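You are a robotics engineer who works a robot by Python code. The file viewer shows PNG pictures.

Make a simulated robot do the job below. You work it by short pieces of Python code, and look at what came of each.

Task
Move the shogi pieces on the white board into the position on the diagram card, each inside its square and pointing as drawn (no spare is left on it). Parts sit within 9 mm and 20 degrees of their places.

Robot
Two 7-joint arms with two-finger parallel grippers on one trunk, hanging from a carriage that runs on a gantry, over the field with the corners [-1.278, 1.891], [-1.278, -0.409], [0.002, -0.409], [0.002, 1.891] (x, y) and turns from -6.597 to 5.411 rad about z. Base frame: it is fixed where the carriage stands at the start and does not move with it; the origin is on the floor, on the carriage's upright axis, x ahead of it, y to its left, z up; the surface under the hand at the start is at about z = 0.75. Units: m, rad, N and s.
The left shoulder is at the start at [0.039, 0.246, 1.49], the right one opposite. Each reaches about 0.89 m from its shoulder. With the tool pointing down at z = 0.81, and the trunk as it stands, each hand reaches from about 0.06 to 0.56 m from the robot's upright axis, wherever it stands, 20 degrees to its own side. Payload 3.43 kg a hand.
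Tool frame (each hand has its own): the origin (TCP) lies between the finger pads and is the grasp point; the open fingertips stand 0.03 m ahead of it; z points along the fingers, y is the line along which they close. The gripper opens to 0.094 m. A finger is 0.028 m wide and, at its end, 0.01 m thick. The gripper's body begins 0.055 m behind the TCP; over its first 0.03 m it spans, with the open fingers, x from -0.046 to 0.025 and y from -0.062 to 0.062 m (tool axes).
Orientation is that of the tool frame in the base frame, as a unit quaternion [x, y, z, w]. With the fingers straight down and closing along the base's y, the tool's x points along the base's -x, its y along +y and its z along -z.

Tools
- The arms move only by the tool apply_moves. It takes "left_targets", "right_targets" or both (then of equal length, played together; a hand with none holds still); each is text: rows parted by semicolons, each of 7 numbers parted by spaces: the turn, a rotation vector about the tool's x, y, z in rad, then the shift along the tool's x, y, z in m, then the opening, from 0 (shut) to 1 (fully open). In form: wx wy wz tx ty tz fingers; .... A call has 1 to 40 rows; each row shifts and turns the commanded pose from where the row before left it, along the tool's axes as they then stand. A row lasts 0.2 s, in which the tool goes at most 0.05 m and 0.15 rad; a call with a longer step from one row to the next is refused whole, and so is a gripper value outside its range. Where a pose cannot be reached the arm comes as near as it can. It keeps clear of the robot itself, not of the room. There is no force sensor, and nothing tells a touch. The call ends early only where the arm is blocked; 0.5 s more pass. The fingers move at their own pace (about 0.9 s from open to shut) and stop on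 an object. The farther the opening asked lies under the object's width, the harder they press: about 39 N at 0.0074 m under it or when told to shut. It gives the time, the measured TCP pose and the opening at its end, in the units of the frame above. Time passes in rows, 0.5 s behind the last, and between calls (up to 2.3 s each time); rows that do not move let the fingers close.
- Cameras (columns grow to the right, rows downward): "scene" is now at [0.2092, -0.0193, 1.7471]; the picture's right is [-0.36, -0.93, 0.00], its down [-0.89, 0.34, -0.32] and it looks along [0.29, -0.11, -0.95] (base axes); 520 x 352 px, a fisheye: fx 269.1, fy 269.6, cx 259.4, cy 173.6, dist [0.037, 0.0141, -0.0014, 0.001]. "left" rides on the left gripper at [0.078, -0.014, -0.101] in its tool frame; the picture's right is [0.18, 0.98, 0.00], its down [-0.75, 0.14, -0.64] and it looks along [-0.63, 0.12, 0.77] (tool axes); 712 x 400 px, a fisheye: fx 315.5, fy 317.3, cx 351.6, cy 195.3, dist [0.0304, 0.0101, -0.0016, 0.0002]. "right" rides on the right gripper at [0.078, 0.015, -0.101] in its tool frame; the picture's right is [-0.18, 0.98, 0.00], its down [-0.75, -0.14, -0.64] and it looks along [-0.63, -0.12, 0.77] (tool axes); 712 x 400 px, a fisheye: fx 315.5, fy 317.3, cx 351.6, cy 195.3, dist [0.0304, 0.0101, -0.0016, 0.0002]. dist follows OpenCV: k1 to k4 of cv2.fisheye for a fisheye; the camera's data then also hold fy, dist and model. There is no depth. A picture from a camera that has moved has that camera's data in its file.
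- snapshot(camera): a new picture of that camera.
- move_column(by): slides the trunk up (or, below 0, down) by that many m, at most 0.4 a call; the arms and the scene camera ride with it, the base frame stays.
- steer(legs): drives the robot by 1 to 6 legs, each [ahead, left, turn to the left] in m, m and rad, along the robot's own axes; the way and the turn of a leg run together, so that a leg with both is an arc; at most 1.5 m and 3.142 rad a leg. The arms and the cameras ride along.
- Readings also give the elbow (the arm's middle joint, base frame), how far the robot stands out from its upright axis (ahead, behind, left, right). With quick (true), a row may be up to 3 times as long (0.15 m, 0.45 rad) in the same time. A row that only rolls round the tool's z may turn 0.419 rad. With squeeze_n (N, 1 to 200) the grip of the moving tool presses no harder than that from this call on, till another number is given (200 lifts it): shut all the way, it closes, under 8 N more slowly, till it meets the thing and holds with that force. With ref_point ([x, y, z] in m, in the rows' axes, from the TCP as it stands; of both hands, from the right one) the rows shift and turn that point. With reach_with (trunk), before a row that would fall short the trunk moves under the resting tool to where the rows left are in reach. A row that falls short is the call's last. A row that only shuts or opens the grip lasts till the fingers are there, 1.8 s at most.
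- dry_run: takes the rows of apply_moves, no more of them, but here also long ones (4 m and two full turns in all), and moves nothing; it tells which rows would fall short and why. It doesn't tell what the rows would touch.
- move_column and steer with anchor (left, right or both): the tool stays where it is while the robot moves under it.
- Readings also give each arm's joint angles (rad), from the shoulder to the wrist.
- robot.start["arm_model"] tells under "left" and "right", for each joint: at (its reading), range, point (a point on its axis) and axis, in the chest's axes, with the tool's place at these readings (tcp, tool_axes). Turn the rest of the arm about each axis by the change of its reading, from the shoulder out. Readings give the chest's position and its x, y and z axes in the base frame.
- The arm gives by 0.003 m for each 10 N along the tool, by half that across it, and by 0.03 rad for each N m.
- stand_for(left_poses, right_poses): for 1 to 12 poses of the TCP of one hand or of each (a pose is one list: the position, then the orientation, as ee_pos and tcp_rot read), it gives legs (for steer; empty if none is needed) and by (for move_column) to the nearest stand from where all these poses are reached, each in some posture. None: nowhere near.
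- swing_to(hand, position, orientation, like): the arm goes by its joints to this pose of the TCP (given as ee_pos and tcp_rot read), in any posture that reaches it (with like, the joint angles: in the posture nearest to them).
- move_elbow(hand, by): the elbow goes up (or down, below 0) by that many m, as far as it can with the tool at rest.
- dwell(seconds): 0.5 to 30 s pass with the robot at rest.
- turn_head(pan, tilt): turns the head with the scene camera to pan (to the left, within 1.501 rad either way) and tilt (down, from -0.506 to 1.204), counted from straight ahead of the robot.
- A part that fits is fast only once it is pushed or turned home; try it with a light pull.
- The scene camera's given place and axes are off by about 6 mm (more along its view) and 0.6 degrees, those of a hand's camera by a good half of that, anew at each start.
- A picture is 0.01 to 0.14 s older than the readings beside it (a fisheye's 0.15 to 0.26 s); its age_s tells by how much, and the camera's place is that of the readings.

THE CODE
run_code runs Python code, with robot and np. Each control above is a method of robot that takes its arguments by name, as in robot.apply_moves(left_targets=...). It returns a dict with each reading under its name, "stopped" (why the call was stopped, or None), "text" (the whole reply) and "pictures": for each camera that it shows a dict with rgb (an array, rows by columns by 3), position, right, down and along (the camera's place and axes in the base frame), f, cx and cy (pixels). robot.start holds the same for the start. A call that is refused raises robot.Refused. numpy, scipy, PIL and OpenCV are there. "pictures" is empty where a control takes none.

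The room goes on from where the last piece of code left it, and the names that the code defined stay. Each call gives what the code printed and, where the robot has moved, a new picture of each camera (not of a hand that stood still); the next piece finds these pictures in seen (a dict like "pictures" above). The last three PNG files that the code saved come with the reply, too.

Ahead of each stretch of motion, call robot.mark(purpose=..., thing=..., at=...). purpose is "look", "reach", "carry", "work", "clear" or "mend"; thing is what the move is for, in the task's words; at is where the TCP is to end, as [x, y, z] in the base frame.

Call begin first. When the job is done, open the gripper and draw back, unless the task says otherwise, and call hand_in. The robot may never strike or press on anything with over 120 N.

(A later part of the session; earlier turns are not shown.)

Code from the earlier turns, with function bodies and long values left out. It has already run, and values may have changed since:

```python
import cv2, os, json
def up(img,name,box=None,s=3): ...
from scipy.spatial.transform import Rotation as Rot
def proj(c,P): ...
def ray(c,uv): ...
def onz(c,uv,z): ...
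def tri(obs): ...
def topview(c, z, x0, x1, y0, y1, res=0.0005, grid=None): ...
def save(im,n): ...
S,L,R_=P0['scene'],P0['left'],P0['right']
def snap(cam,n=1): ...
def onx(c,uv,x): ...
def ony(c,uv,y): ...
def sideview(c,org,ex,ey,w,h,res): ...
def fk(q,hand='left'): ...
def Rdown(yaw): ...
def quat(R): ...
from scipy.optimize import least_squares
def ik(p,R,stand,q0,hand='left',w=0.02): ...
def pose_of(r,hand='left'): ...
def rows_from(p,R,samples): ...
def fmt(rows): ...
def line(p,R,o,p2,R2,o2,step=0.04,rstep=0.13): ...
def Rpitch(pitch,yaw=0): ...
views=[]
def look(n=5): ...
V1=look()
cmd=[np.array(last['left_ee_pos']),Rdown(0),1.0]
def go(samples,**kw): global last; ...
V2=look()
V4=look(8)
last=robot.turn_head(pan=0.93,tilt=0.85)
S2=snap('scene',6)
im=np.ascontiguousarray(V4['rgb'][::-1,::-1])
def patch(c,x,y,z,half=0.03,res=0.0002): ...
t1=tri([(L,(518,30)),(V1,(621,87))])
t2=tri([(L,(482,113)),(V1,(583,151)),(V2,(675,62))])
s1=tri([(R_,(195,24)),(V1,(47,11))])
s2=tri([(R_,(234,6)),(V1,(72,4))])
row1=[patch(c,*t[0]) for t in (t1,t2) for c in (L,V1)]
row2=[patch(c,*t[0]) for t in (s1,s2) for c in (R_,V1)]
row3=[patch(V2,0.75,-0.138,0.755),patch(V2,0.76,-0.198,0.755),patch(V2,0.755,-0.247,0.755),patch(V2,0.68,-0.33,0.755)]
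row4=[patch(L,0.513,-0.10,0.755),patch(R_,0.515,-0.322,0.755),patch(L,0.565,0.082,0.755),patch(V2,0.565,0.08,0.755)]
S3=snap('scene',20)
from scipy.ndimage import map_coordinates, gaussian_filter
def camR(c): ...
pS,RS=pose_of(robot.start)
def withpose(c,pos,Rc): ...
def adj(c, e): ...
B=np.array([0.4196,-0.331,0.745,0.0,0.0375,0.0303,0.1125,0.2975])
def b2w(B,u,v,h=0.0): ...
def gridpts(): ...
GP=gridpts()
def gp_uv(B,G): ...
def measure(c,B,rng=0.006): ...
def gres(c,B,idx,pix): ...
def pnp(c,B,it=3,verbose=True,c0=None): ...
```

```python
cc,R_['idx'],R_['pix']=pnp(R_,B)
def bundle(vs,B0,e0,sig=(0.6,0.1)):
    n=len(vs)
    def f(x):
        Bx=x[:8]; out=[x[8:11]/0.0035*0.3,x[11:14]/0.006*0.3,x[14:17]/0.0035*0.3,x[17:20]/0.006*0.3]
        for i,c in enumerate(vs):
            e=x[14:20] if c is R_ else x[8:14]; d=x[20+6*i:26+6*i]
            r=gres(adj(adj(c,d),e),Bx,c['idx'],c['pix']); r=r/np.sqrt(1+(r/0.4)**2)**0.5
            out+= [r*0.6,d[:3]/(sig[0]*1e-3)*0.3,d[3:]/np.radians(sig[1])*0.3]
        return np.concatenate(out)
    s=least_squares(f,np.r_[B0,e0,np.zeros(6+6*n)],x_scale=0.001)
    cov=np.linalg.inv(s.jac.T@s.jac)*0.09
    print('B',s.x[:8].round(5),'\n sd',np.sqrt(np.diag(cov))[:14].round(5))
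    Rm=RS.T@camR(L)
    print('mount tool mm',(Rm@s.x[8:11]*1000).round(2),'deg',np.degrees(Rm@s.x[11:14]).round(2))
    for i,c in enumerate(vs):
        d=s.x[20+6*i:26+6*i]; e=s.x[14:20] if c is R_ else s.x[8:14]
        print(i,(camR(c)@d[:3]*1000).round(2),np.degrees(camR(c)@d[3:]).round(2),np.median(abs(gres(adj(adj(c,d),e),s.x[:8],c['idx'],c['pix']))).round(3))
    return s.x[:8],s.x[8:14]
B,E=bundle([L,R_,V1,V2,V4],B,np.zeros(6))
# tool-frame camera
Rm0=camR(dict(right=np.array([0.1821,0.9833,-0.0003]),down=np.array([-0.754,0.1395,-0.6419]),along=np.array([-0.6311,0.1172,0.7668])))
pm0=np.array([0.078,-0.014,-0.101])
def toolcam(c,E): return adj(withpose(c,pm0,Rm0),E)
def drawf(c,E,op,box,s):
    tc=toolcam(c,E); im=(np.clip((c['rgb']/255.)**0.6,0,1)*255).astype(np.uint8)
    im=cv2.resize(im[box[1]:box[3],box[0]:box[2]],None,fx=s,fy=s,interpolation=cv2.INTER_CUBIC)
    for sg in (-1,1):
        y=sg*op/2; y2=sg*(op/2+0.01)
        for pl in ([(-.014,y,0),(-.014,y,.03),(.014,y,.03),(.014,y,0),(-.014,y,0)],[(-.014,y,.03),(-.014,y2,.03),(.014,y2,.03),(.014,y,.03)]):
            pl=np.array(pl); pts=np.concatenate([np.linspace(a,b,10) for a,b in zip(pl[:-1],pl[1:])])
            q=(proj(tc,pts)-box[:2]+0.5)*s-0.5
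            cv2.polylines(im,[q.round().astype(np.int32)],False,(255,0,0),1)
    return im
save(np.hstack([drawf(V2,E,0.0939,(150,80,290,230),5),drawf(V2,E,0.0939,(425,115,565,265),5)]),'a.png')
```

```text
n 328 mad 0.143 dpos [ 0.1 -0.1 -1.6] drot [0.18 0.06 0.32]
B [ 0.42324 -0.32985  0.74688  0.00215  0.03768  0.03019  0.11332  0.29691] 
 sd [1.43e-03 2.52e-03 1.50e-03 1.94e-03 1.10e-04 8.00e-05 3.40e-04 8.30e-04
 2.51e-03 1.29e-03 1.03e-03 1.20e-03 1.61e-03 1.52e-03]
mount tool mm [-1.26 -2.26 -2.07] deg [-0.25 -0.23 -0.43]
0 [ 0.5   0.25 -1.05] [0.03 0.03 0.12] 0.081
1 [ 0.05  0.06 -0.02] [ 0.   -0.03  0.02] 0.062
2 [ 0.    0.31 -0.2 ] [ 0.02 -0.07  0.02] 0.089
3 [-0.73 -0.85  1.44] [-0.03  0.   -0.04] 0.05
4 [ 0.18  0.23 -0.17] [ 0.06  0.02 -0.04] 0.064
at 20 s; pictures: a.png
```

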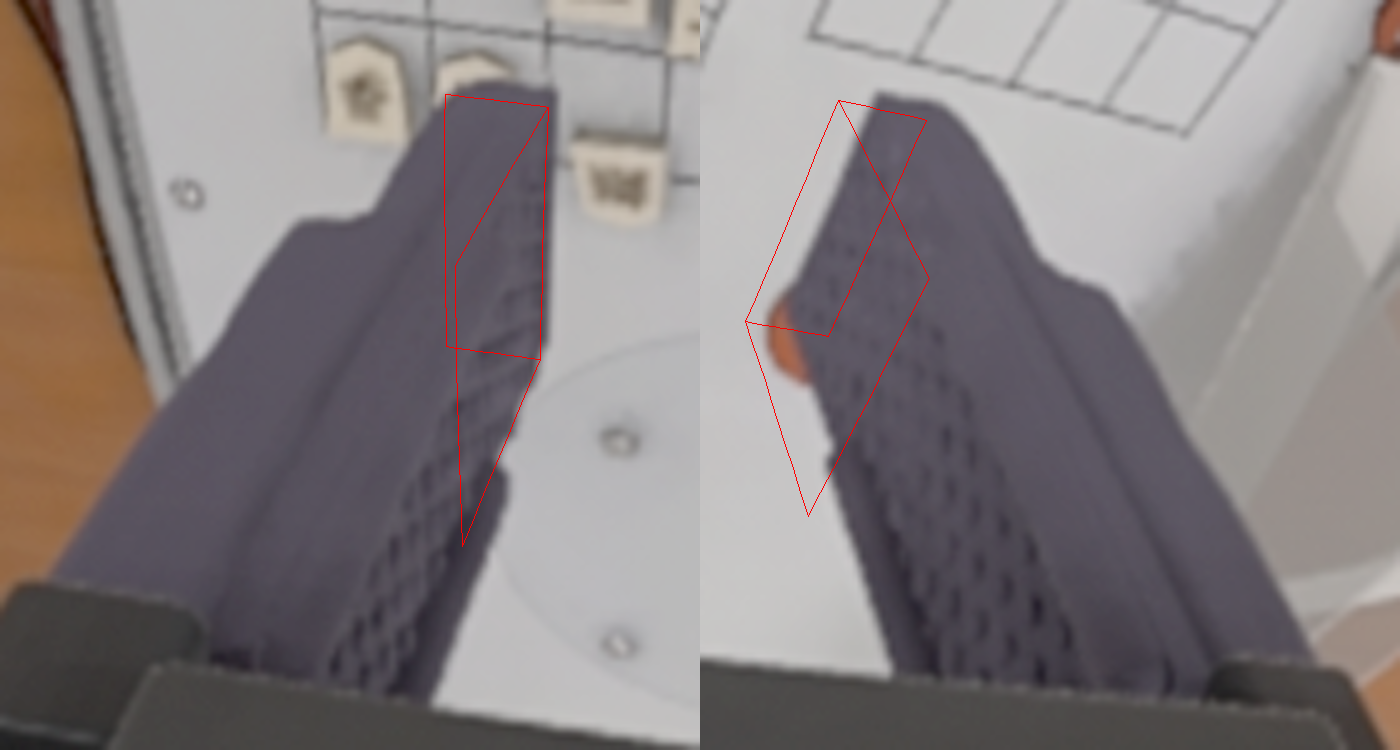

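```python
def refined(c,verbose=False):
    c0=c if c is R_ else adj(c,E)
    cc,c['idx'],c['pix']=pnp(c,B,verbose=verbose,c0=c0); c['ref']=cc; return cc
for c in (L,R_,V1,V2,V4): refined(c,True)
def sq(f,r): # centre of square in board coords (u,v)
    return np.array([(9-r+0.5)*B[4],(f-0.5)*B[5]])
def bview(c,h,u0,u1,v0,v1,res):
    us=np.arange(u1,u0,-res); vs=np.arange(v1,v0,-res); U,V=np.meshgrid(us,vs,indexing='ij')
    q=proj(c,b2w(B,U,V,h)).astype(np.float32)
    return cv2.remap(c['rgb'],q[...,0],q[...,1],cv2.INTER_CUBIC)
save(bview(V2['ref'],0.007,0.19,0.37,-0.03,0.28,0.0002),'a.png')
save(bview(V1['ref'],0.007,-0.01,0.17,-0.03,0.28,0.0002),'b.png')
up(V4['rgb'],'c.png',(420,0,580,50),9)
```

```text
n 315 mad 0.084 dpos [ 0.5  0.4 -1.2] drot [0.02 0.02 0.11]
n 327 mad 0.059 dpos [ 1.7  2.2 -0.7] drot [ 0.03 -0.32  0.27]
n 346 mad 0.087 dpos [-0.5  0.6 -0.5] drot [-0.02 -0.15  0.01]
n 313 mad 0.048 dpos [-0.8 -0.8  1.5] drot [-0.04  0.   -0.04]
n 46 mad 0.012 dpos [ 1.3  0.6 -1.4] drot [ 0.2  -0.03  0.1 ]
at 20 s; pictures: a.png, b.png, c.png
```

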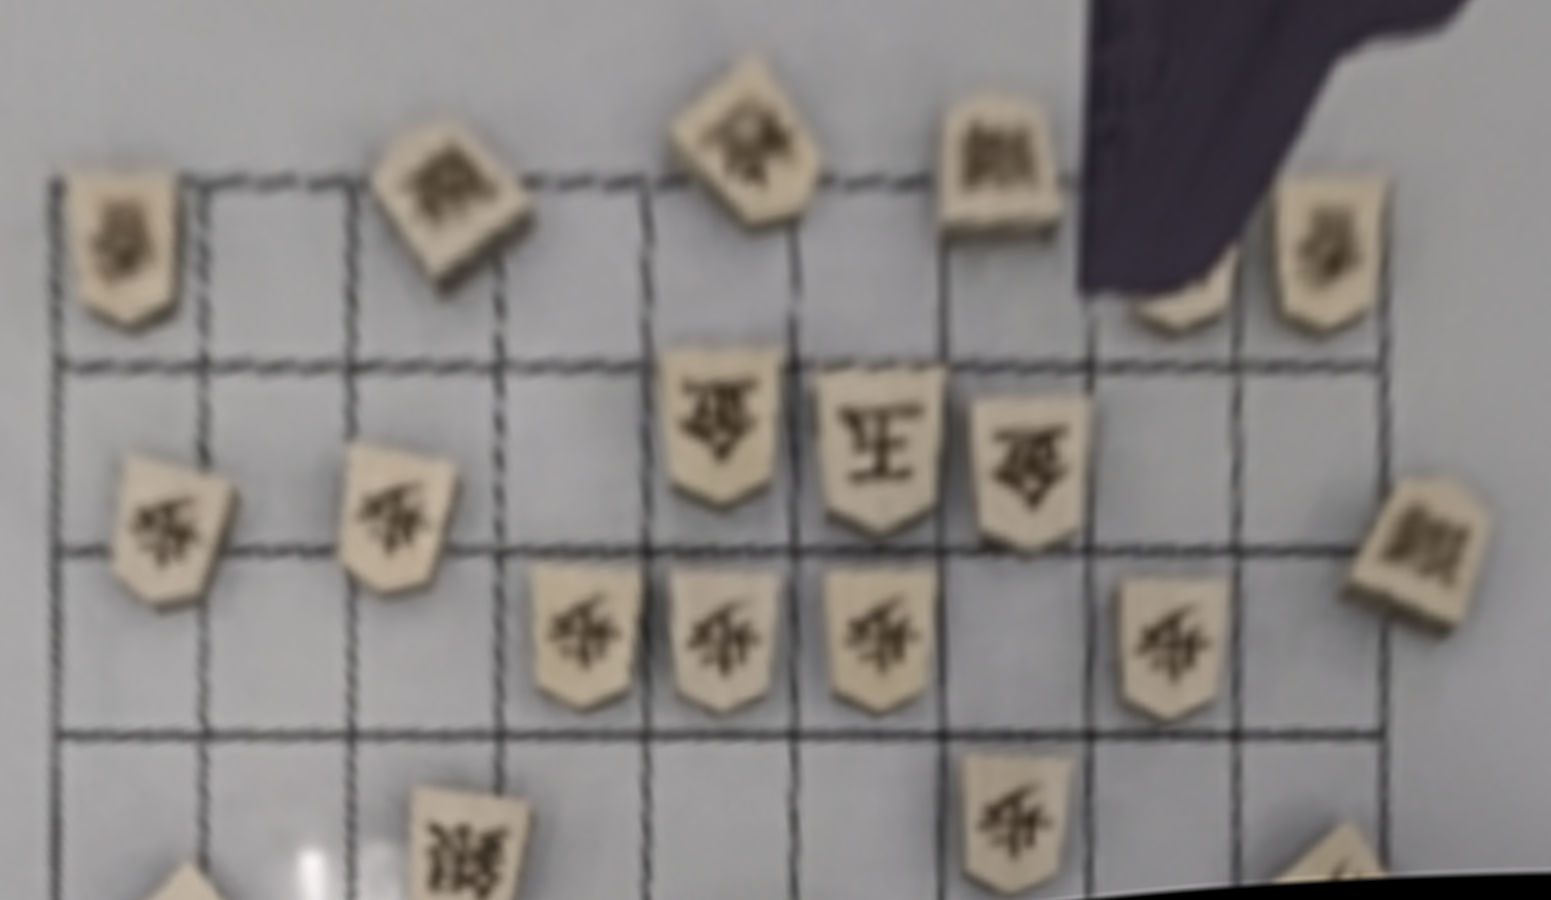

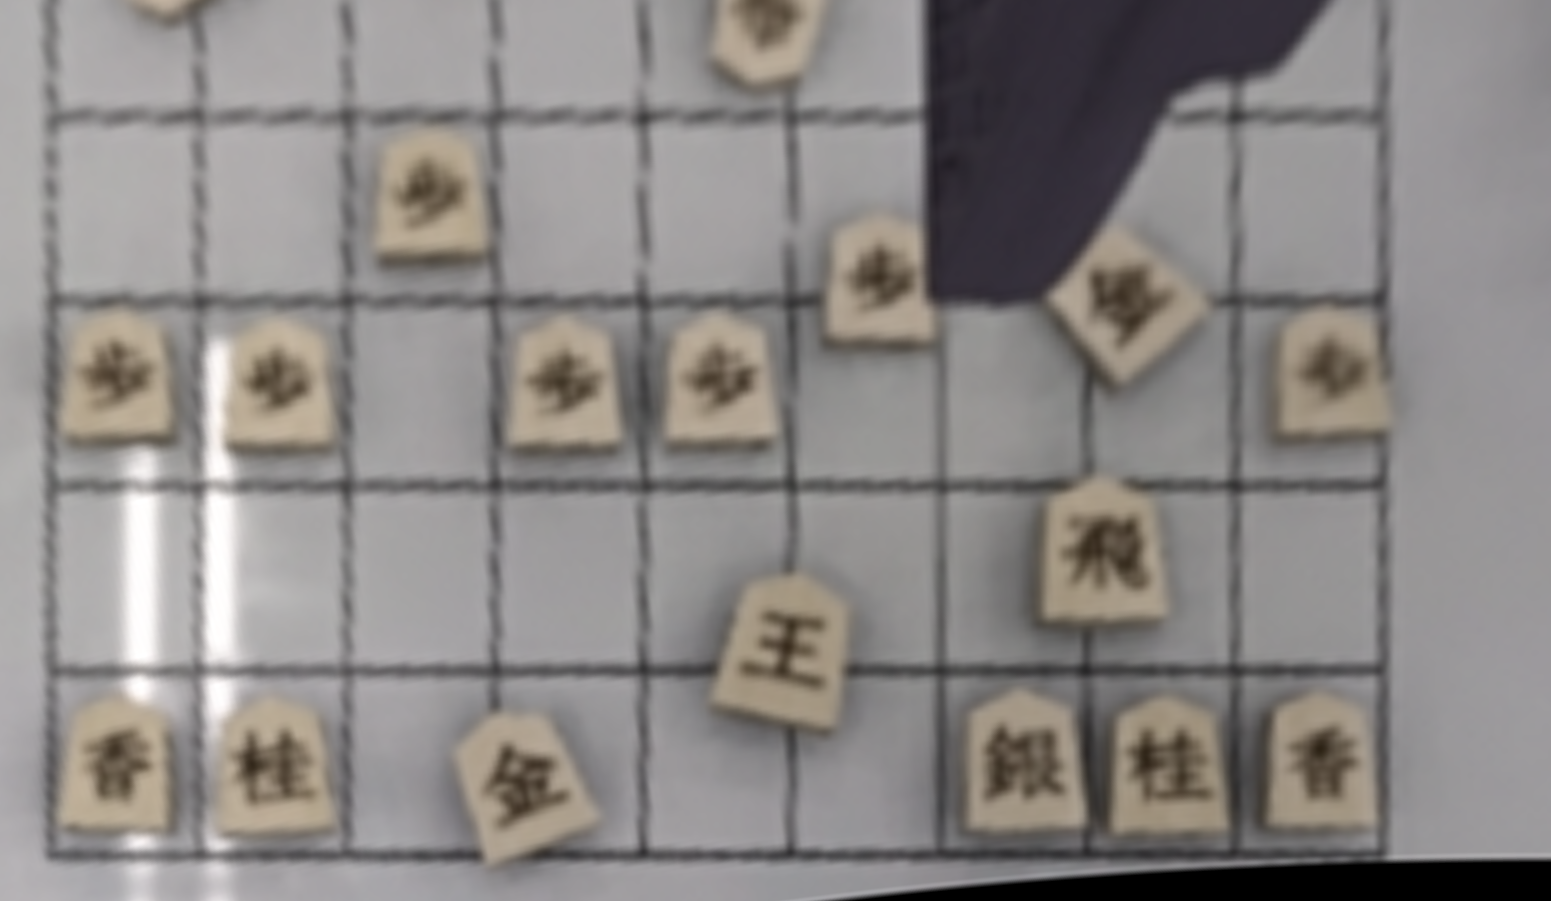

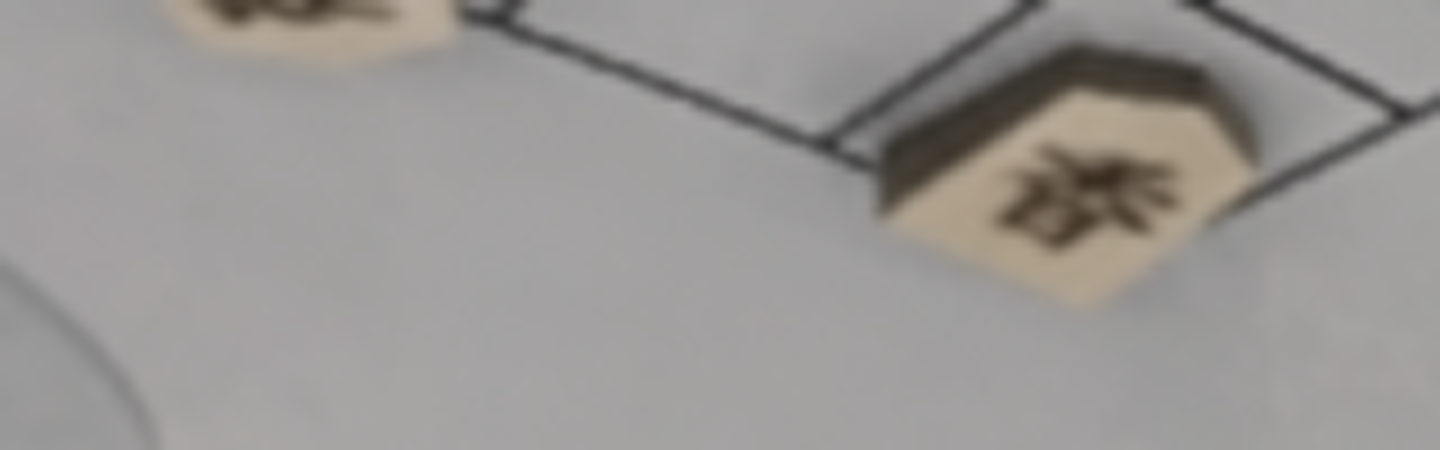

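```python
from scipy.special import erf
from scipy.spatial import ConvexHull
DIM={'P':[22.5,27.5],'L':[23,28.5],'N':[24,29],'S':[24.5,30],'G':[25,30],'R':[25.5,31],'B':[25.5,31],'K':[26.5,32]}
SH=[0.78,0.16,8.0,4.0]  # shoulder width ratio, tip length ratio, back h, tip h
def outline(kind,dim=None,sh=None):
    W,Ln=DIM[kind] if dim is None else dim; sh=SH if sh is None else sh
    xy=np.array([[-Ln/2,-W/2],[Ln/2-sh[1]*Ln,-W/2*sh[0]],[Ln/2,0],[Ln/2-sh[1]*Ln,W/2*sh[0]],[-Ln/2,W/2]])
    h=sh[2]+(sh[3]-sh[2])*(xy[:,0]+Ln/2)/Ln
    return xy,h
def R2(a): return np.array([[np.cos(a),-np.sin(a)],[np.sin(a),np.cos(a)]])
def poly(kind,pose,dim=None,sh=None):
    xy,h=outline(kind,dim,sh); return xy@R2(np.radians(pose[2])).T+np.array(pose[:2]),h
def soft(pts,X,sig):
    d=np.roll(pts,-1,0)-pts; n=np.stack([d[:,1],-d[:,0]],1); n/=np.linalg.norm(n,axis=1)[:,None]+1e-9
    sg=np.sign(((pts.mean(0)-pts)*n).sum(1)); n*=sg[:,None]
    D=X@n.T-(pts*n).sum(1)
    return 0.5*(1+erf(D.min(1)/(sig*1.414))),D.min(1)
def pverts(c,kind,pose,dim=None,sh=None,z0=0.0):
    P,h=poly(kind,pose,dim,sh)
    top=proj(c,b2w(B,P[:,0]/1e3,P[:,1]/1e3,(h+z0)/1e3)); bot=proj(c,b2w(B,P[:,0]/1e3,P[:,1]/1e3,z0/1e3+0*h))
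    return top,bot
def gripmask(c):
    g=cv2.GaussianBlur(c['rgb'],(0,0),0.8).astype(int)
    m=((g.mean(2)<88)&(g[...,2]>=g[...,0]-4)).astype(np.uint8)
    m=cv2.morphologyEx(m,cv2.MORPH_OPEN,np.ones((7,7),np.uint8)); return cv2.dilate(m,np.ones((7,7),np.uint8))>0
def prep(c,kind,pose,others=(),z0=0.0,band=2.5):
    top,bot=pverts(c,kind,pose,z0=z0); al=np.vstack([top,bot])
    ppm=np.sqrt(ConvexHull(top).volume/560)
    m=int(band*ppm+3); x0,y0=np.floor(al.min(0)).astype(int)-m; x1,y1=np.ceil(al.max(0)).astype(int)+m
    x0,y0=max(x0,0),max(y0,0); x1,y1=min(x1,711),min(y1,399)
    if x1-x0<8 or y1-y0<8: return None
    st=1 if ppm<2 else 2
    X=np.stack(np.meshgrid(np.arange(x0,x1+1,st),np.arange(y0,y1+1,st)),-1).reshape(-1,2)
    if 'gm' not in c: c['gm']=gripmask(c)
    _,dt=soft(top,X,1); _,dh=soft(al[ConvexHull(al).vertices],X,1)
    keep=(dh>-(band*ppm+1.5))&(dt<3.0*ppm)
    n0=keep.sum(); keep&=~c['gm'][X[:,1],X[:,0]]
    for k2,p2 in others:
        if np.hypot(p2[0]-pose[0],p2[1]-pose[1])<48:
            a2=np.vstack(pverts(c,k2,p2)); keep&=soft(a2[ConvexHull(a2).vertices],X,1)[1]<-(0.8*ppm+1)
    inside=((top[:,0]>2)&(top[:,0]<709)&(top[:,1]>1)&(top[:,1]<398)).sum()
    X=X[keep]
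    if len(X)<40: return None
    v=c['rgb'][X[:,1],X[:,0]].astype(float)
    return dict(c=c,X=X.astype(float),ch=v[:,0]-v[:,2],lum=v.mean(1),frac=len(X)/max(n0,1)*inside/5,ppm=ppm)
def pres(o,kind,pose,dim=None,sh=None,z0=0.0,sig=0.9):
    top,bot=pverts(o['c'],kind,pose,dim,sh,z0); al=np.vstack([top,bot])
    mt,_=soft(top,o['X'],sig); mh,_=soft(al[ConvexHull(al).vertices],o['X'],sig); ms=np.maximum(mh-mt,0)
    A=np.stack([mt,ms,1-mh],1); out=[]
    for y,w,pri in ((o['ch'],1/4.,[42,22,2]),(o['lum'],1/25.,[165,90,140])):
        co=np.linalg.solve(A.T@A+np.eye(3)*0.5,A.T@y+0.5*np.array(pri)); out.append((A@co-y)*w)
    return np.concatenate(out)
def fitpiece(cs,kind,pose,others=(),z0=0.0,minfrac=0.6,it=2):
    pose=np.array(pose,float)
    for k in range(it):
        os_=[o for o in (prep(c,kind,pose,others,z0) for c in cs) if o and o['frac']>minfrac]
        if not os_: return None,None,[]
        s=least_squares(lambda x:np.concatenate([pres(o,kind,x,z0=z0) for o in os_]),pose,loss='soft_l1',x_scale=[1,1,4],diff_step=None); pose=s.x
    return pose,np.sqrt(np.mean(s.fun**2)),os_
def A_(px,py): return [370-py*0.2,280-px*0.2]
def B_(px,py): return [170-py*0.2,280-px*0.2]
def sqm(f,r): return sq(f,r)*1000
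PC={ # name: kind, pose
'L91':('L',A_(125,248)+[180]),'Ra':('R',A_(447,190)+[35]),'Nb':('N',A_(752,152)+[-140]),'Sc':('S',A_(998,155)+[0]),'N21':('N',A_(1182,252)+[180]),'L11':('L',A_(1327,252)+[180]),
'G52':('G',A_(720,425)+[180]),'K42':('K',A_(880,448)+[180]),'G32':('G',A_(1032,472)+[180]),'Sd':('S',A_(1425,542)+[-22]),
'Pa':('P',A_(170,535)+[165]),'Pb':('P',A_(395,522)+[170]),'P63':('P',A_(585,635)+[180]),'P53':('P',A_(723,638)+[180]),'P43':('P',A_(880,638)+[180]),'P23':('P',A_(1172,647)+[180]),
'P34':('P',A_(1015,823)+[178]),'Se':('S',A_(465,865)+[173]),'Pc':('P',[183,249,130]),'Pd':('P',[167,127,170]),'Pe':('P',[190,13,-130]),
'P76':('P',B_(432,192)+[0]),'Pf':('P',B_(882,277)+[0]),'Ga':('G',B_(1118,297)+[42]),'P97':('P',B_(118,372)+[0]),'P87':('P',B_(280,380)+[0]),'P67':('P',B_(565,380)+[0]),'P57':('P',B_(720,375)+[0]),'P17':('P',B_(1332,368)+[0]),
'Rb':('R',B_(1103,548)+[0]),'K':('K',B_(785,648)+[-12]),'L99':('L',B_(118,760)+[0]),'N89':('N',B_(275,762)+[0]),'Gb':('G',B_(522,778)+[22]),'S39':('S',B_(1025,758)+[0]),'N29':('N',B_(1168,762)+[0]),'L19':('L',B_(1320,758)+[0]),
'Bi':('B',[145,417,40])}
PC={k:[v[0],np.array(v[1],float)] for k,v in PC.items()}
def others(n): return [(v[0],v[1]) for k,v in PC.items() if k!=n]
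CS=[c['ref'] for c in (L,R_,V1,V2)]
for n,(k,p) in PC.items():
    q,e,os_=fitpiece(CS,k,p,others(n))
    print(n,p.round(1),None if q is None else (q.round(1),round(e,2),len(os_)))
    if q is not None: PC[n][1]=q
def overlay(c,names=None,s=2,box=None):
    box=box or (0,0,712,400)
    im=cv2.resize(c['rgb'][box[1]:box[3],box[0]:box[2]],None,fx=s,fy=s,interpolation=cv2.INTER_CUBIC)
    for n,(k,p) in PC.items():
        if names and n not in names: continue
        if len(p)>3: continue
        t,b=pverts(c,k,p); q=(t-box[:2]+0.5)*s-0.5
        cv2.polylines(im,[(q*16).round().astype(np.int32)],True,(255,0,0),1,cv2.LINE_AA,4)
    return im
save(overlay(V1['ref'],s=6,box=(180,0,430,230)),'a.png');save(overlay(V2['ref'],s=6,box=(185,0,465,150)),'b.png')
```

```text
L91 [320.4 255.  180. ] (array([320.9, 255.7, 180. ]), np.float64(0.5), 2)
Ra [332.  190.6  35. ] (array([333.8, 192.3,  37.4]), np.float64(0.48), 1)
Nb [ 339.6  129.6 -140. ] (array([ 340.7,  128.6, -138.1]), np.float64(0.52), 1)
Sc [339.   80.4   0. ] (array([340.1,  80.6,   3.5]), np.float64(0.46), 2)
N21 [319.6  43.6 180. ] (array([320.1,  43.1, 177. ]), np.float64(0.44), 2)
L11 [319.6  14.6 180. ] (array([320.1,  13.7, 181. ]), np.float64(0.5), 3)
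G52 [285. 136. 180.] (array([285. , 136. , 180.6]), np.float64(0.7), 2)
K42 [280.4 104.  180. ] (array([280.4, 103.9, 180.9]), np.float64(0.71), 3)
G32 [275.6  73.6 180. ] (array([275.6,  73.8, 182. ]), np.float64(0.61), 2)
Sd [261.6  -5.  -22. ] (array([262.9,  -6.3, -22.7]), np.float64(0.51), 3)
Pa [263. 246. 165.] (array([263.3, 247.5, 163.9]), np.float64(0.48), 3)
Pb [265.6 201.  170. ] (array([265.7, 201.8, 167.8]), np.float64(0.52), 3)
P63 [243. 163. 180.] (array([242.6, 163.5, 175.5]), np.float64(0.74), 3)
P53 [242.4 135.4 180. ] (array([241.8, 135.6, 178.2]), np.float64(0.6), 3)
P43 [242.4 104.  180. ] (array([242. , 104. , 180.5]), np.float64(0.68), 3)
P23 [240.6  45.6 180. ] (array([240.5,  45.2, 179.6]), np.float64(0.54), 3)
P34 [205.4  77.  178. ] (array([205.2,  77.1, 178.6]), np.float64(0.55), 2)
Se [197. 187. 173.] (array([196.6, 187.6, 171.6]), np.float64(0.53), 4)
Pc [183. 249. 130.] (array([181.1, 245.6, 128.2]), np.float64(0.5), 3)
Pd [167. 127. 170.] (array([167.2, 126.5, 168.3]), np.float64(0.53), 3)
Pe [ 190.   13. -130.] (array([ 188.6,    9.5, -138.3]), np.float64(0.54), 2)
P76 [131.6 193.6   0. ] (array([133.2, 194.3,   2. ]), np.float64(0.5), 3)
Pf [114.6 103.6   0. ] (array([115.9, 103.6,  -1. ]), np.float64(0.47), 3)
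Ga [110.6  56.4  42. ] (array([111.9,  56.5,  40. ]), np.float64(0.59), 3)
P97 [ 95.6 256.4   0. ] (array([ 96.7, 256.9,   0.3]), np.float64(0.62), 3)
P87 [ 94. 224.   0.] (array([ 9.500e+01,  2.247e+02, -1.000e-01]), np.float64(0.76), 3)
P67 [ 94. 167.   0.] (array([ 95. , 167.2,   0.7]), np.float64(0.5), 3)
P57 [ 95. 136.   0.] (array([ 95.8, 136.1,   1.2]), np.float64(0.54), 3)
P17 [96.4 13.6  0. ] (array([97.4, 13.1,  1.9]), np.float64(0.51), 3)
Rb [60.4 59.4  0. ] (array([61.5, 59.4,  0.7]), np.float64(0.63), 3)
K [ 40.4 123.  -12. ] (array([ 41.7, 122.2, -12.8]), np.float64(0.57), 2)
L99 [ 18.  256.4   0. ] (array([ 18.6, 256.9,  -1.9]), np.float64(0.88), 1)
N89 [ 17.6 225.    0. ] (array([ 17.9, 225.7,   3. ]), np.float64(0.89), 1)
Gb [ 14.4 175.6  22. ] (array([ 14.6, 176.6,  21.8]), np.float64(0.55), 1)
S39 [18.4 75.   0. ] (array([19. , 75. ,  1.8]), np.float64(0.61), 2)
N29 [17.6 46.4  0. ] (array([18.1, 46. , -0. ]), np.float64(0.59), 1)
L19 [18.4 16.   0. ] (array([19. , 15.5, -1.1]), np.float64(0.54), 2)
Bi [145. 417.  40.] (array([144.8, 415.2,  40. ]), np.float64(0.46), 3)
at 20 s; pictures: a.png, b.png
```

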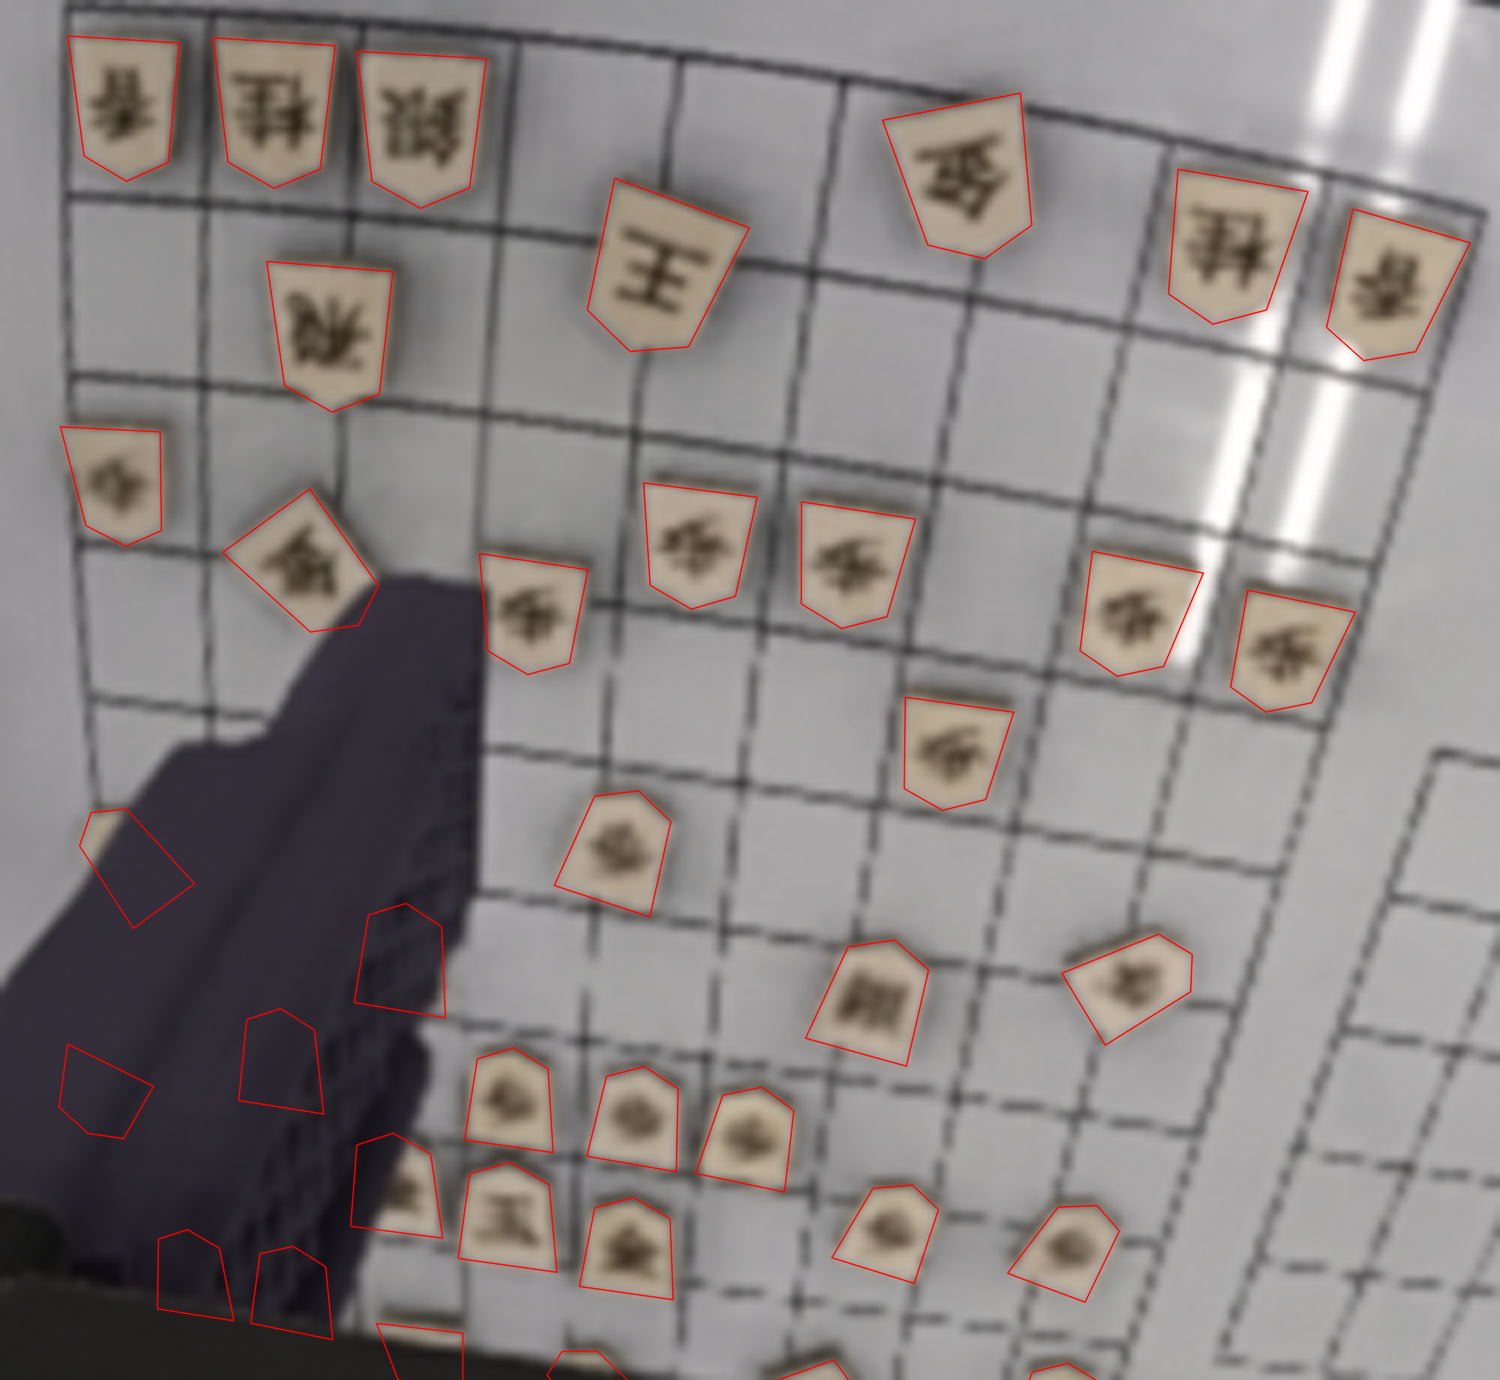

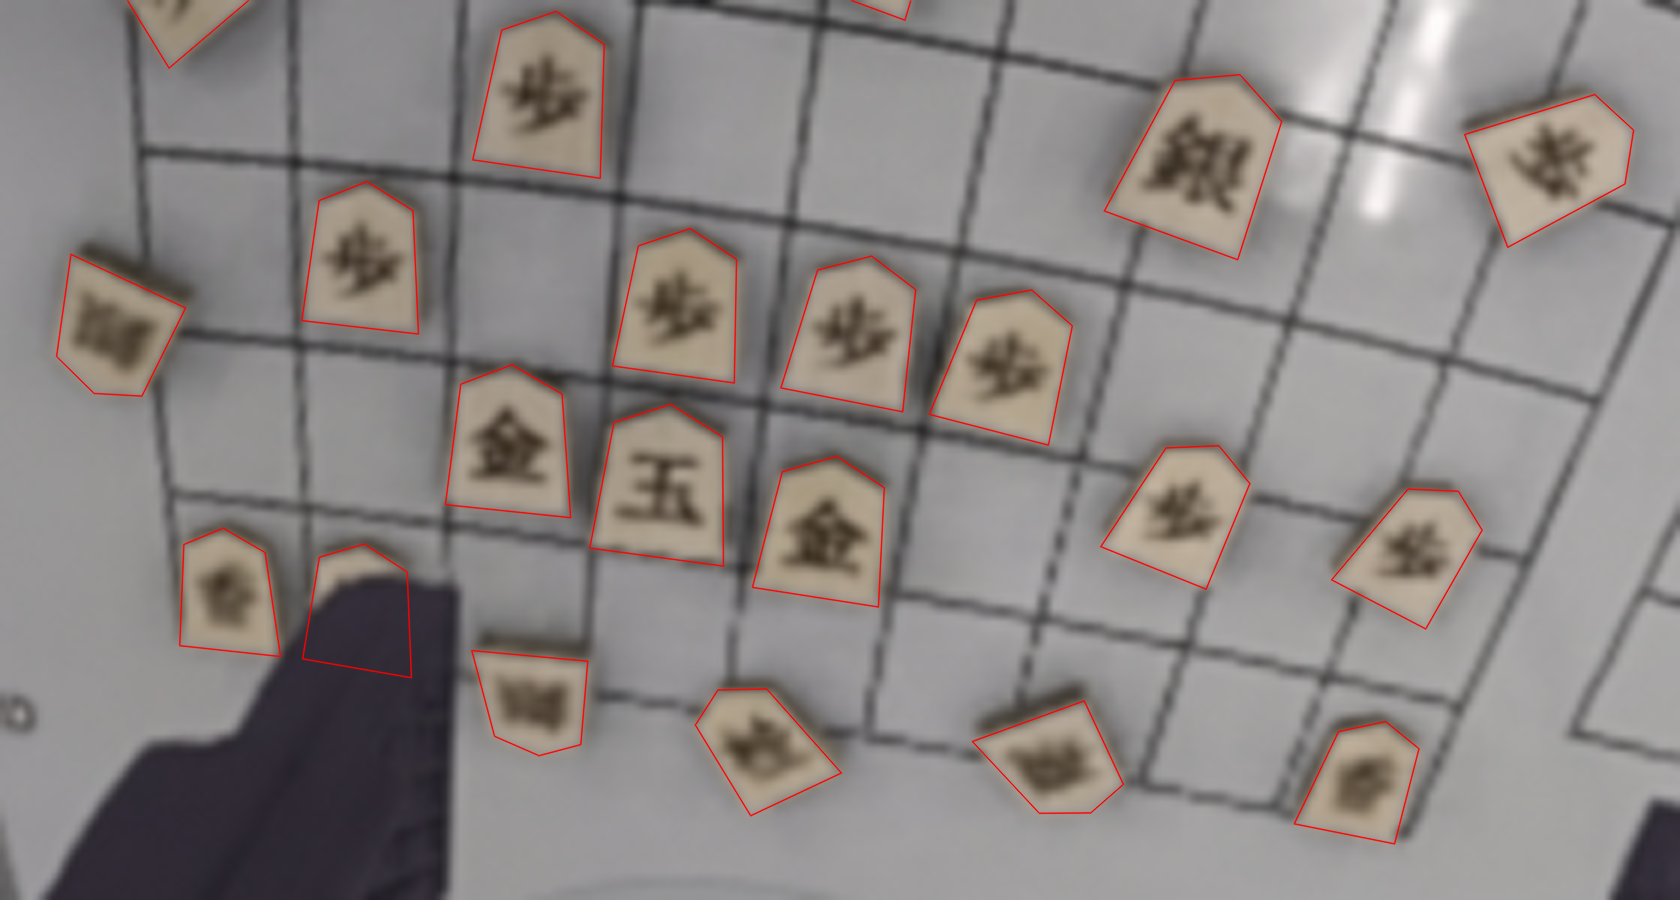

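```python
def fitdims(CS,names):
    kinds=sorted(set(PC[n][0] for n in names))
    obs={n:[o for o in (prep(c,PC[n][0],PC[n][1],others(n)) for c in CS) if o and o['frac']>0.7] for n in names}
    obs={n:o for n,o in obs.items() if o}; names=list(obs)
    x0=np.r_[SH,np.ravel([DIM[k] for k in kinds]),np.ravel([PC[n][1] for n in names])]; nk=4+2*len(kinds)
    def part(x,i):
        n=names[i]; k=PC[n][0]; j=kinds.index(k)
        return np.concatenate([pres(o,k,x[nk+3*i:nk+3*i+3],x[4+2*j:6+2*j],x[:4]) for o in obs[n]])
    lens=[len(part(x0,i)) for i in range(len(names))]
    from scipy.sparse import lil_matrix
    J=lil_matrix((sum(lens),len(x0)),dtype=int); a=0
    for i,n in enumerate(names):
        j=kinds.index(PC[n][0]); J[a:a+lens[i],:4]=1; J[a:a+lens[i],4+2*j:6+2*j]=1; J[a:a+lens[i],nk+3*i:nk+3*i+3]=1; a+=lens[i]
    xs=np.r_[0.03,0.03,1,1,np.ones(nk-4),np.tile([1,1,4],len(names))]
    s=least_squares(lambda x:np.concatenate([part(x,i) for i in range(len(names))]),x0,jac_sparsity=J,loss='soft_l1',x_scale=xs,max_nfev=25)
    print('SH',s.x[:4].round(3),{k:s.x[4+2*j:6+2*j].round(2).tolist() for j,k in enumerate(kinds)})
    return s.x,kinds,names,nk
x,kinds,names,nk=fitdims(CS+[V4['ref']],list(PC))
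SH=list(x[:4])
for j,k in enumerate(kinds): DIM[k]=list(x[4+2*j:6+2*j])
for i,n in enumerate(names): PC[n][1]=x[nk+3*i:nk+3*i+3].copy()
for n,(k,p) in PC.items():
    r=9-int(p[0]//(B[4]*1e3)); f=int(p[1]//(B[5]*1e3))+1
    print(n,p.round(1),(f,r),(p[:2]-sqm(f,r)).round(1))
```

```text
SH [0.843 0.167 7.107 4.069] {'B': [25.49, 30.29], 'G': [24.89, 29.38], 'K': [26.3, 30.95], 'L': [22.37, 28.22], 'N': [23.93, 28.57], 'P': [22.43, 26.75], 'R': [25.84, 30.22], 'S': [24.64, 29.22]}
L91 [321.3 255.9 180.1] (9, 1) [ 1.  -0.7]
Ra [333.9 192.1  37.6] (7, 1) [13.6 -4.1]
Nb [ 341.1  128.7 -139. ] (5, 0) [-16.8  -7.1]
Sc [340.3  80.4   4.4] (3, 0) [-17.7   5. ]
N21 [320.7  43.  177.4] (2, 1) [ 0.4 -2.2]
L11 [320.5  13.5 180.8] (1, 1) [ 0.3 -1.6]
G52 [285.7 135.9 180.9] (5, 2) [3.1 0.1]
K42 [281.1 103.7 181. ] (4, 2) [-1.5 -1.9]
G32 [276.1  73.7 181.8] (3, 2) [-6.5 -1.8]
Sd [262.9  -6.3 -22.5] (0, 3) [18.   8.8]
Pa [263.8 247.6 164. ] (9, 2) [-18.8  -9. ]
Pb [266.3 201.9 168.1] (7, 2) [-16.3   5.7]
P63 [243.2 163.5 175.9] (6, 3) [-1.7 -2.6]
P53 [242.5 135.5 178.2] (5, 3) [-2.4 -0.4]
P43 [242.7 103.8 180.3] (4, 3) [-2.2 -1.8]
P23 [240.9  45.1 179.2] (2, 3) [-4.  -0.1]
P34 [205.7  76.9 178.2] (3, 4) [-1.6  1.4]
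Se [197.  187.6 171.9] (7, 4) [-10.3  -8.7]
Pc [181.3 245.5 128.7] (9, 5) [ 11.7 -11.1]
Pd [167.6 126.4 168. ] (5, 5) [-1.9 -9.5]
Pe [ 188.9    9.6 -139.5] (1, 4) [-18.3  -5.5]
P76 [133.2 194.3   1.9] (7, 6) [ 1.3 -2. ]
Pf [115.8 103.5  -1.5] (4, 6) [-16.1  -2.2]
Ga [111.8  56.3  40.3] (2, 7) [17.6 11. ]
P97 [9.650e+01 2.569e+02 2.000e-01] (9, 7) [2.3 0.3]
P87 [ 94.9 224.8  -0. ] (8, 7) [ 0.7 -1.6]
P67 [ 94.9 167.2   0.4] (6, 7) [0.7 1.2]
P57 [ 95.7 136.1   1.3] (5, 7) [1.5 0.2]
P17 [97.3 13.1  1.8] (1, 7) [ 3.1 -2. ]
Rb [61.2 59.3  0.4] (2, 8) [ 4.7 14. ]
K [ 41.6 122.  -12.8] (5, 8) [-14.9 -13.8]
L99 [ 18.6 257.   -2.2] (9, 9) [-0.2  0.4]
N89 [ 17.8 225.8   2.9] (8, 9) [-1.  -0.6]
Gb [ 14.7 176.5  21.7] (6, 9) [-4.2 10.5]
S39 [18.9 75.   2.1] (3, 9) [ 0.1 -0.5]
N29 [18.  46.   0.4] (2, 9) [-0.9  0.7]
L19 [19.  15.3 -0.6] (1, 9) [0.1 0.2]
Bi [144.8 415.3  39.9] (14, 6) [12.9  7.7]
at 20 s; pictures: none, as the robot has not moved
```

```python
def tool_from_cam(c,pm,Rm):
    R=camR(c)@Rm.T; return c['position']-R@pm,R
tc=toolcam(V2,E); PM,RM=tc['position'].copy(),camR(tc)
def W(u,v,h):  # TCP position for fingertips h mm above the board
    return b2w(B,u/1e3,v/1e3,h/1e3+0.03)
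def Ry(yaw): return Rdown(np.radians(yaw)+B[3])
def ease(t): return t*t*(3-2*t)
def sline(p,R,o,p2,R2_,o2,step=0.04,rstep=0.14):
    p=np.array(p);p2=np.array(p2); w=Rot.from_matrix(R.T@R2_).as_rotvec()
    n=int(max(2,np.ceil(1.5*np.linalg.norm(p2-p)/step),np.ceil(1.5*np.linalg.norm(w)/rstep)))
    return [(p+(p2-p)*ease(k/n),R@Rot.from_rotvec(w*ease(k/n)).as_matrix(),o+(o2-o)*min(1,1.5*k/n)) for k in range(1,n+1)]
c=snap('left',1); p,R=tool_from_cam(c,pm0,Rm0); print(p,cmd[0],np.degrees(Rot.from_matrix(R@cmd[1].T).as_rotvec()))
cmd[0],cmd[1]=p,R
k,ps=PC['Se']; g=ps[:2]+R2(np.radians(ps[2]))@np.array([-3,0])
tgt=W(g[0],g[1],16)
S_=sline(*cmd,tgt,Ry(ps[2]-180),0.034/0.094)
print(robot.dry_run(left_targets=fmt(rows_from(cmd[0],cmd[1],S_)))['text'])
robot.mark(purpose="reach",thing="silver for square 5-4",at=W(g[0],g[1],1).tolist())
go(S_)
H1=look(6); refined(H1,True)
print(last['left_joint angles'],last['left_elbow'],last['chest position'])
p,R=tool_from_cam(H1,pm0,Rm0); print(p,cmd[0],np.degrees(Rot.from_matrix(R@cmd[1].T).as_rotvec()))
save(drawf(H1,E,last['left_opening'],(260,70,460,230),7),'a.png')
```

```text
[ 0.70105825 -0.19041514  0.88003082] [ 0.7  -0.19  0.88] [-0.30419221 -0.0543594   0.33362674]
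every row is in reach
t 23.2 pos [ 0.6222 -0.139   0.7931] err mm [-0.6  3.3  0.2] rot err deg [ 0.24  0.1  -0.09] open 0.034 stopped None {"left joints allow a turn about the tool's z of": [4.014, -4.014]}
n 292 mad 0.033 dpos [ 2.2 -2.  -4. ] drot [-0.   -0.01 -0.05]
[0.044, 0.068, 0.752, 1.628, 0.106, -1.71, -0.112] [0.2629, -0.0982, 0.963] [-0.0116, -0.2228, 1.2997]
[ 0.62186504 -0.13886417  0.7931163 ] [ 0.62278873 -0.14227832  0.79288468] [ 0.236453    0.07038227 -0.06155119]
at 23 s; pictures: scene, left, a.png
```

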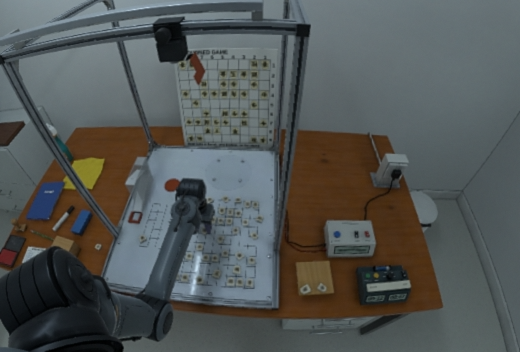

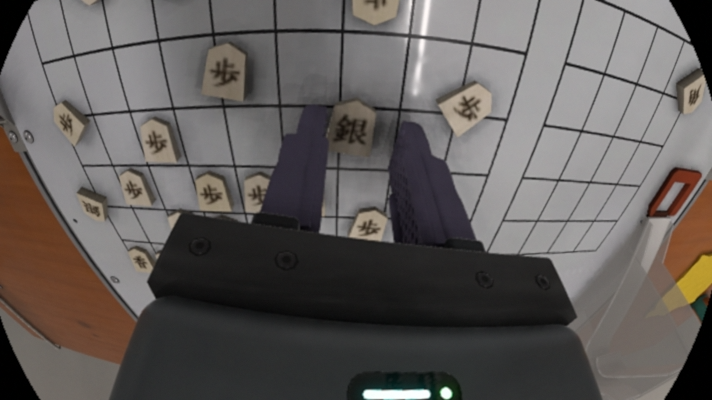

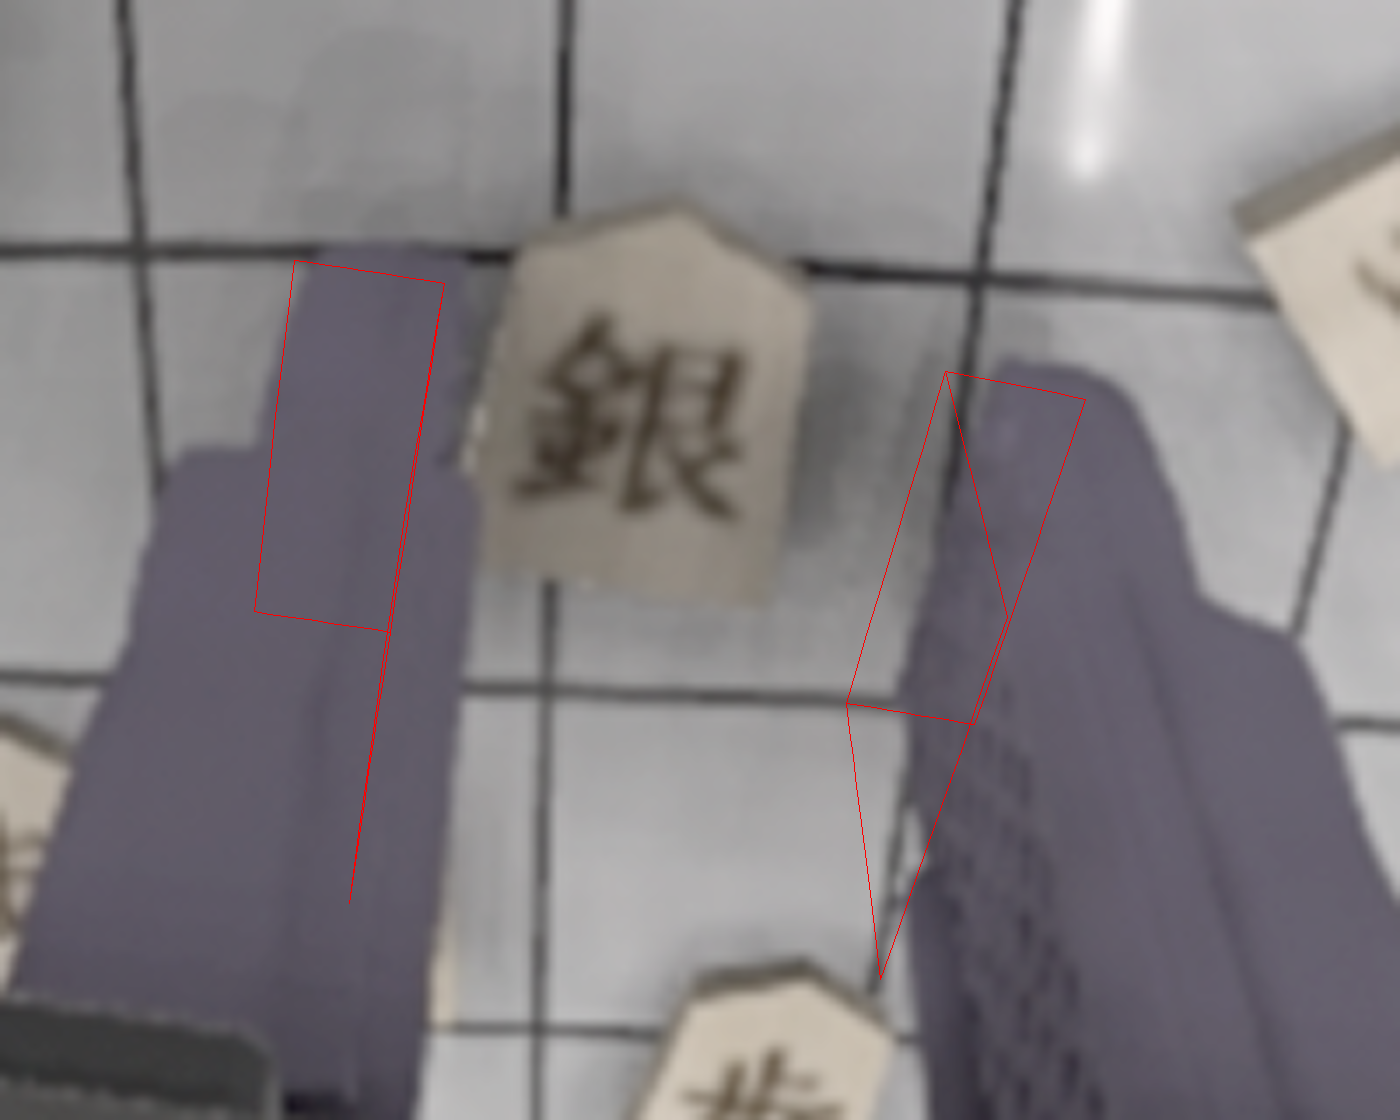

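```python
def zp(box,s,x,y): return ((x+0.5)/s-0.5+box[0],(y+0.5)/s-0.5+box[1])
FO=[(0.0939,-1,1,zp((150,80),5,555,91)),(0.0939,-1,-1,zp((150,80),5,548,340)),(0.0939,1,1,zp((425,115),5,179,93)),(0.0939,1,-1,zp((425,115),5,90,292)),
    (0.034,-1,1,zp((260,70),7,468,253)),(0.034,1,1,zp((260,70),7,1003,357)),(0.034,1,-1,zp((260,70),7,897,700))]
def fres(e,fp):
    tc=toolcam(V2,e)
    return np.concatenate([proj(tc,[sx*fp[0],sy*(op/2+fp[1]),fp[2]])-np.array(uv) for op,sy,sx,uv in FO])
def bundle2(vs,B0,e0,sig=(1.2,0.12),show=True):
    n=len(vs)
    def f(x):
        Bx=x[:8]; out=[x[8:11]/0.0035*0.3,x[11:14]/0.006*0.3,x[14:17]/0.0035*0.3,x[17:20]/0.006*0.3]
        fp=x[20:23]; out+=[fres(x[8:14],fp)/0.6*0.3,(fp-[0.014,0,0.03])/[0.002,0.001,0.0015]*0.3]
        for i,c in enumerate(vs):
            e=x[14:20] if c is R_ else x[8:14]; d=x[23+6*i:29+6*i]
            r=gres(adj(adj(c,d),e),Bx,c['idx'],c['pix']); r=r/np.sqrt(1+(r/0.4)**2)**0.5
            out+= [r*1.5,d[:3]/(sig[0]*1e-3)*0.3,d[3:]/np.radians(sig[1])*0.3]
        return np.concatenate(out)
    s=least_squares(f,np.r_[B0,e0,np.zeros(6),0.014,0,0.03,np.zeros(6*n)],x_scale=0.001,max_nfev=30)
    cov=np.linalg.inv(s.jac.T@s.jac)*0.09
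    print('B',s.x[:8].round(5),'\n sd',(np.sqrt(np.diag(cov))[:23]*1000).round(2))
    print('mount tool mm',(Rm0@s.x[8:11]*1000).round(2),'deg',np.degrees(Rm0@s.x[11:14]).round(2),'finger',(s.x[20:23]*1e3).round(2),fres(s.x[8:14],s.x[20:23]).round(1))
    for i,c in enumerate(vs):
        d=s.x[23+6*i:29+6*i]; e=s.x[14:20] if c is R_ else s.x[8:14]
        if show: print(i,(camR(c)@d[:3]*1000).round(2),np.degrees(camR(c)@d[3:]).round(2),np.median(abs(gres(adj(adj(c,d),e),s.x[:8],c['idx'],c['pix']))).round(3))
    return s.x[:8],s.x[8:14],s.x[20:23]
B2,E2,FP=bundle2([L,R_,V1,V2,V4,H1],B,E)
```

```text
B [ 0.42541 -0.32849  0.75184 -0.00175  0.03717  0.02977  0.11175  0.29276] 
 sd [0.89 0.9  1.4  1.86 0.12 0.1  0.37 0.96 0.25 0.67 0.96 0.98 1.56 1.3
 1.45 1.36 1.55 2.01 2.27 2.35 0.15 0.24 1.1 ]
mount tool mm [-4.31 -4.06 -1.57] deg [-0.23 -0.27 -0.21] finger [13.47  0.95 28.83] [ 0.3 -0.1  0.1 -0.   0.2 -0.7 -0.6  2.9 -0.4  1.  -0.1 -0.3  0.6 -2.7]
0 [ 1.63 -1.8  -0.81] [0.03 0.04 0.11] 0.08
1 [ 0.4   0.44 -0.07] [ 0.   -0.04  0.  ] 0.061
2 [-0.02  1.56 -0.12] [-0.01 -0.13  0.01] 0.087
3 [-2.26 -0.04  1.91] [-0.06  0.03 -0.04] 0.046
4 [-0.32  1.33 -0.34] [0.01 0.01 0.02] 0.018
5 [ 0.6  -1.5  -0.54] [ 0.02  0.01 -0.04] 0.031
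at 23 s; pictures: none, as the robot has not moved
```

```python
def snapf(n):
    acc=0
    for i in range(n):
        c=robot.snapshot(camera='left')['pictures']['left']; acc=acc+c['rgb'].astype(np.float32)
    return acc/n
F=snapf(24)
g=F.mean(2); box=(280,55,440,185)
def enh(g,lo,hi,box,s):
    a=cv2.resize(g[box[1]:box[3],box[0]:box[2]],None,fx=s,fy=s,interpolation=cv2.INTER_CUBIC)
    return np.clip((a-lo)/(hi-lo)*255,0,255).astype(np.uint8)
save(enh(g,75,150,box,9),'a.png'); save(enh(g,30,110,box,9),'b.png')
```

```text
at 23 s; pictures: a.png, b.png
```

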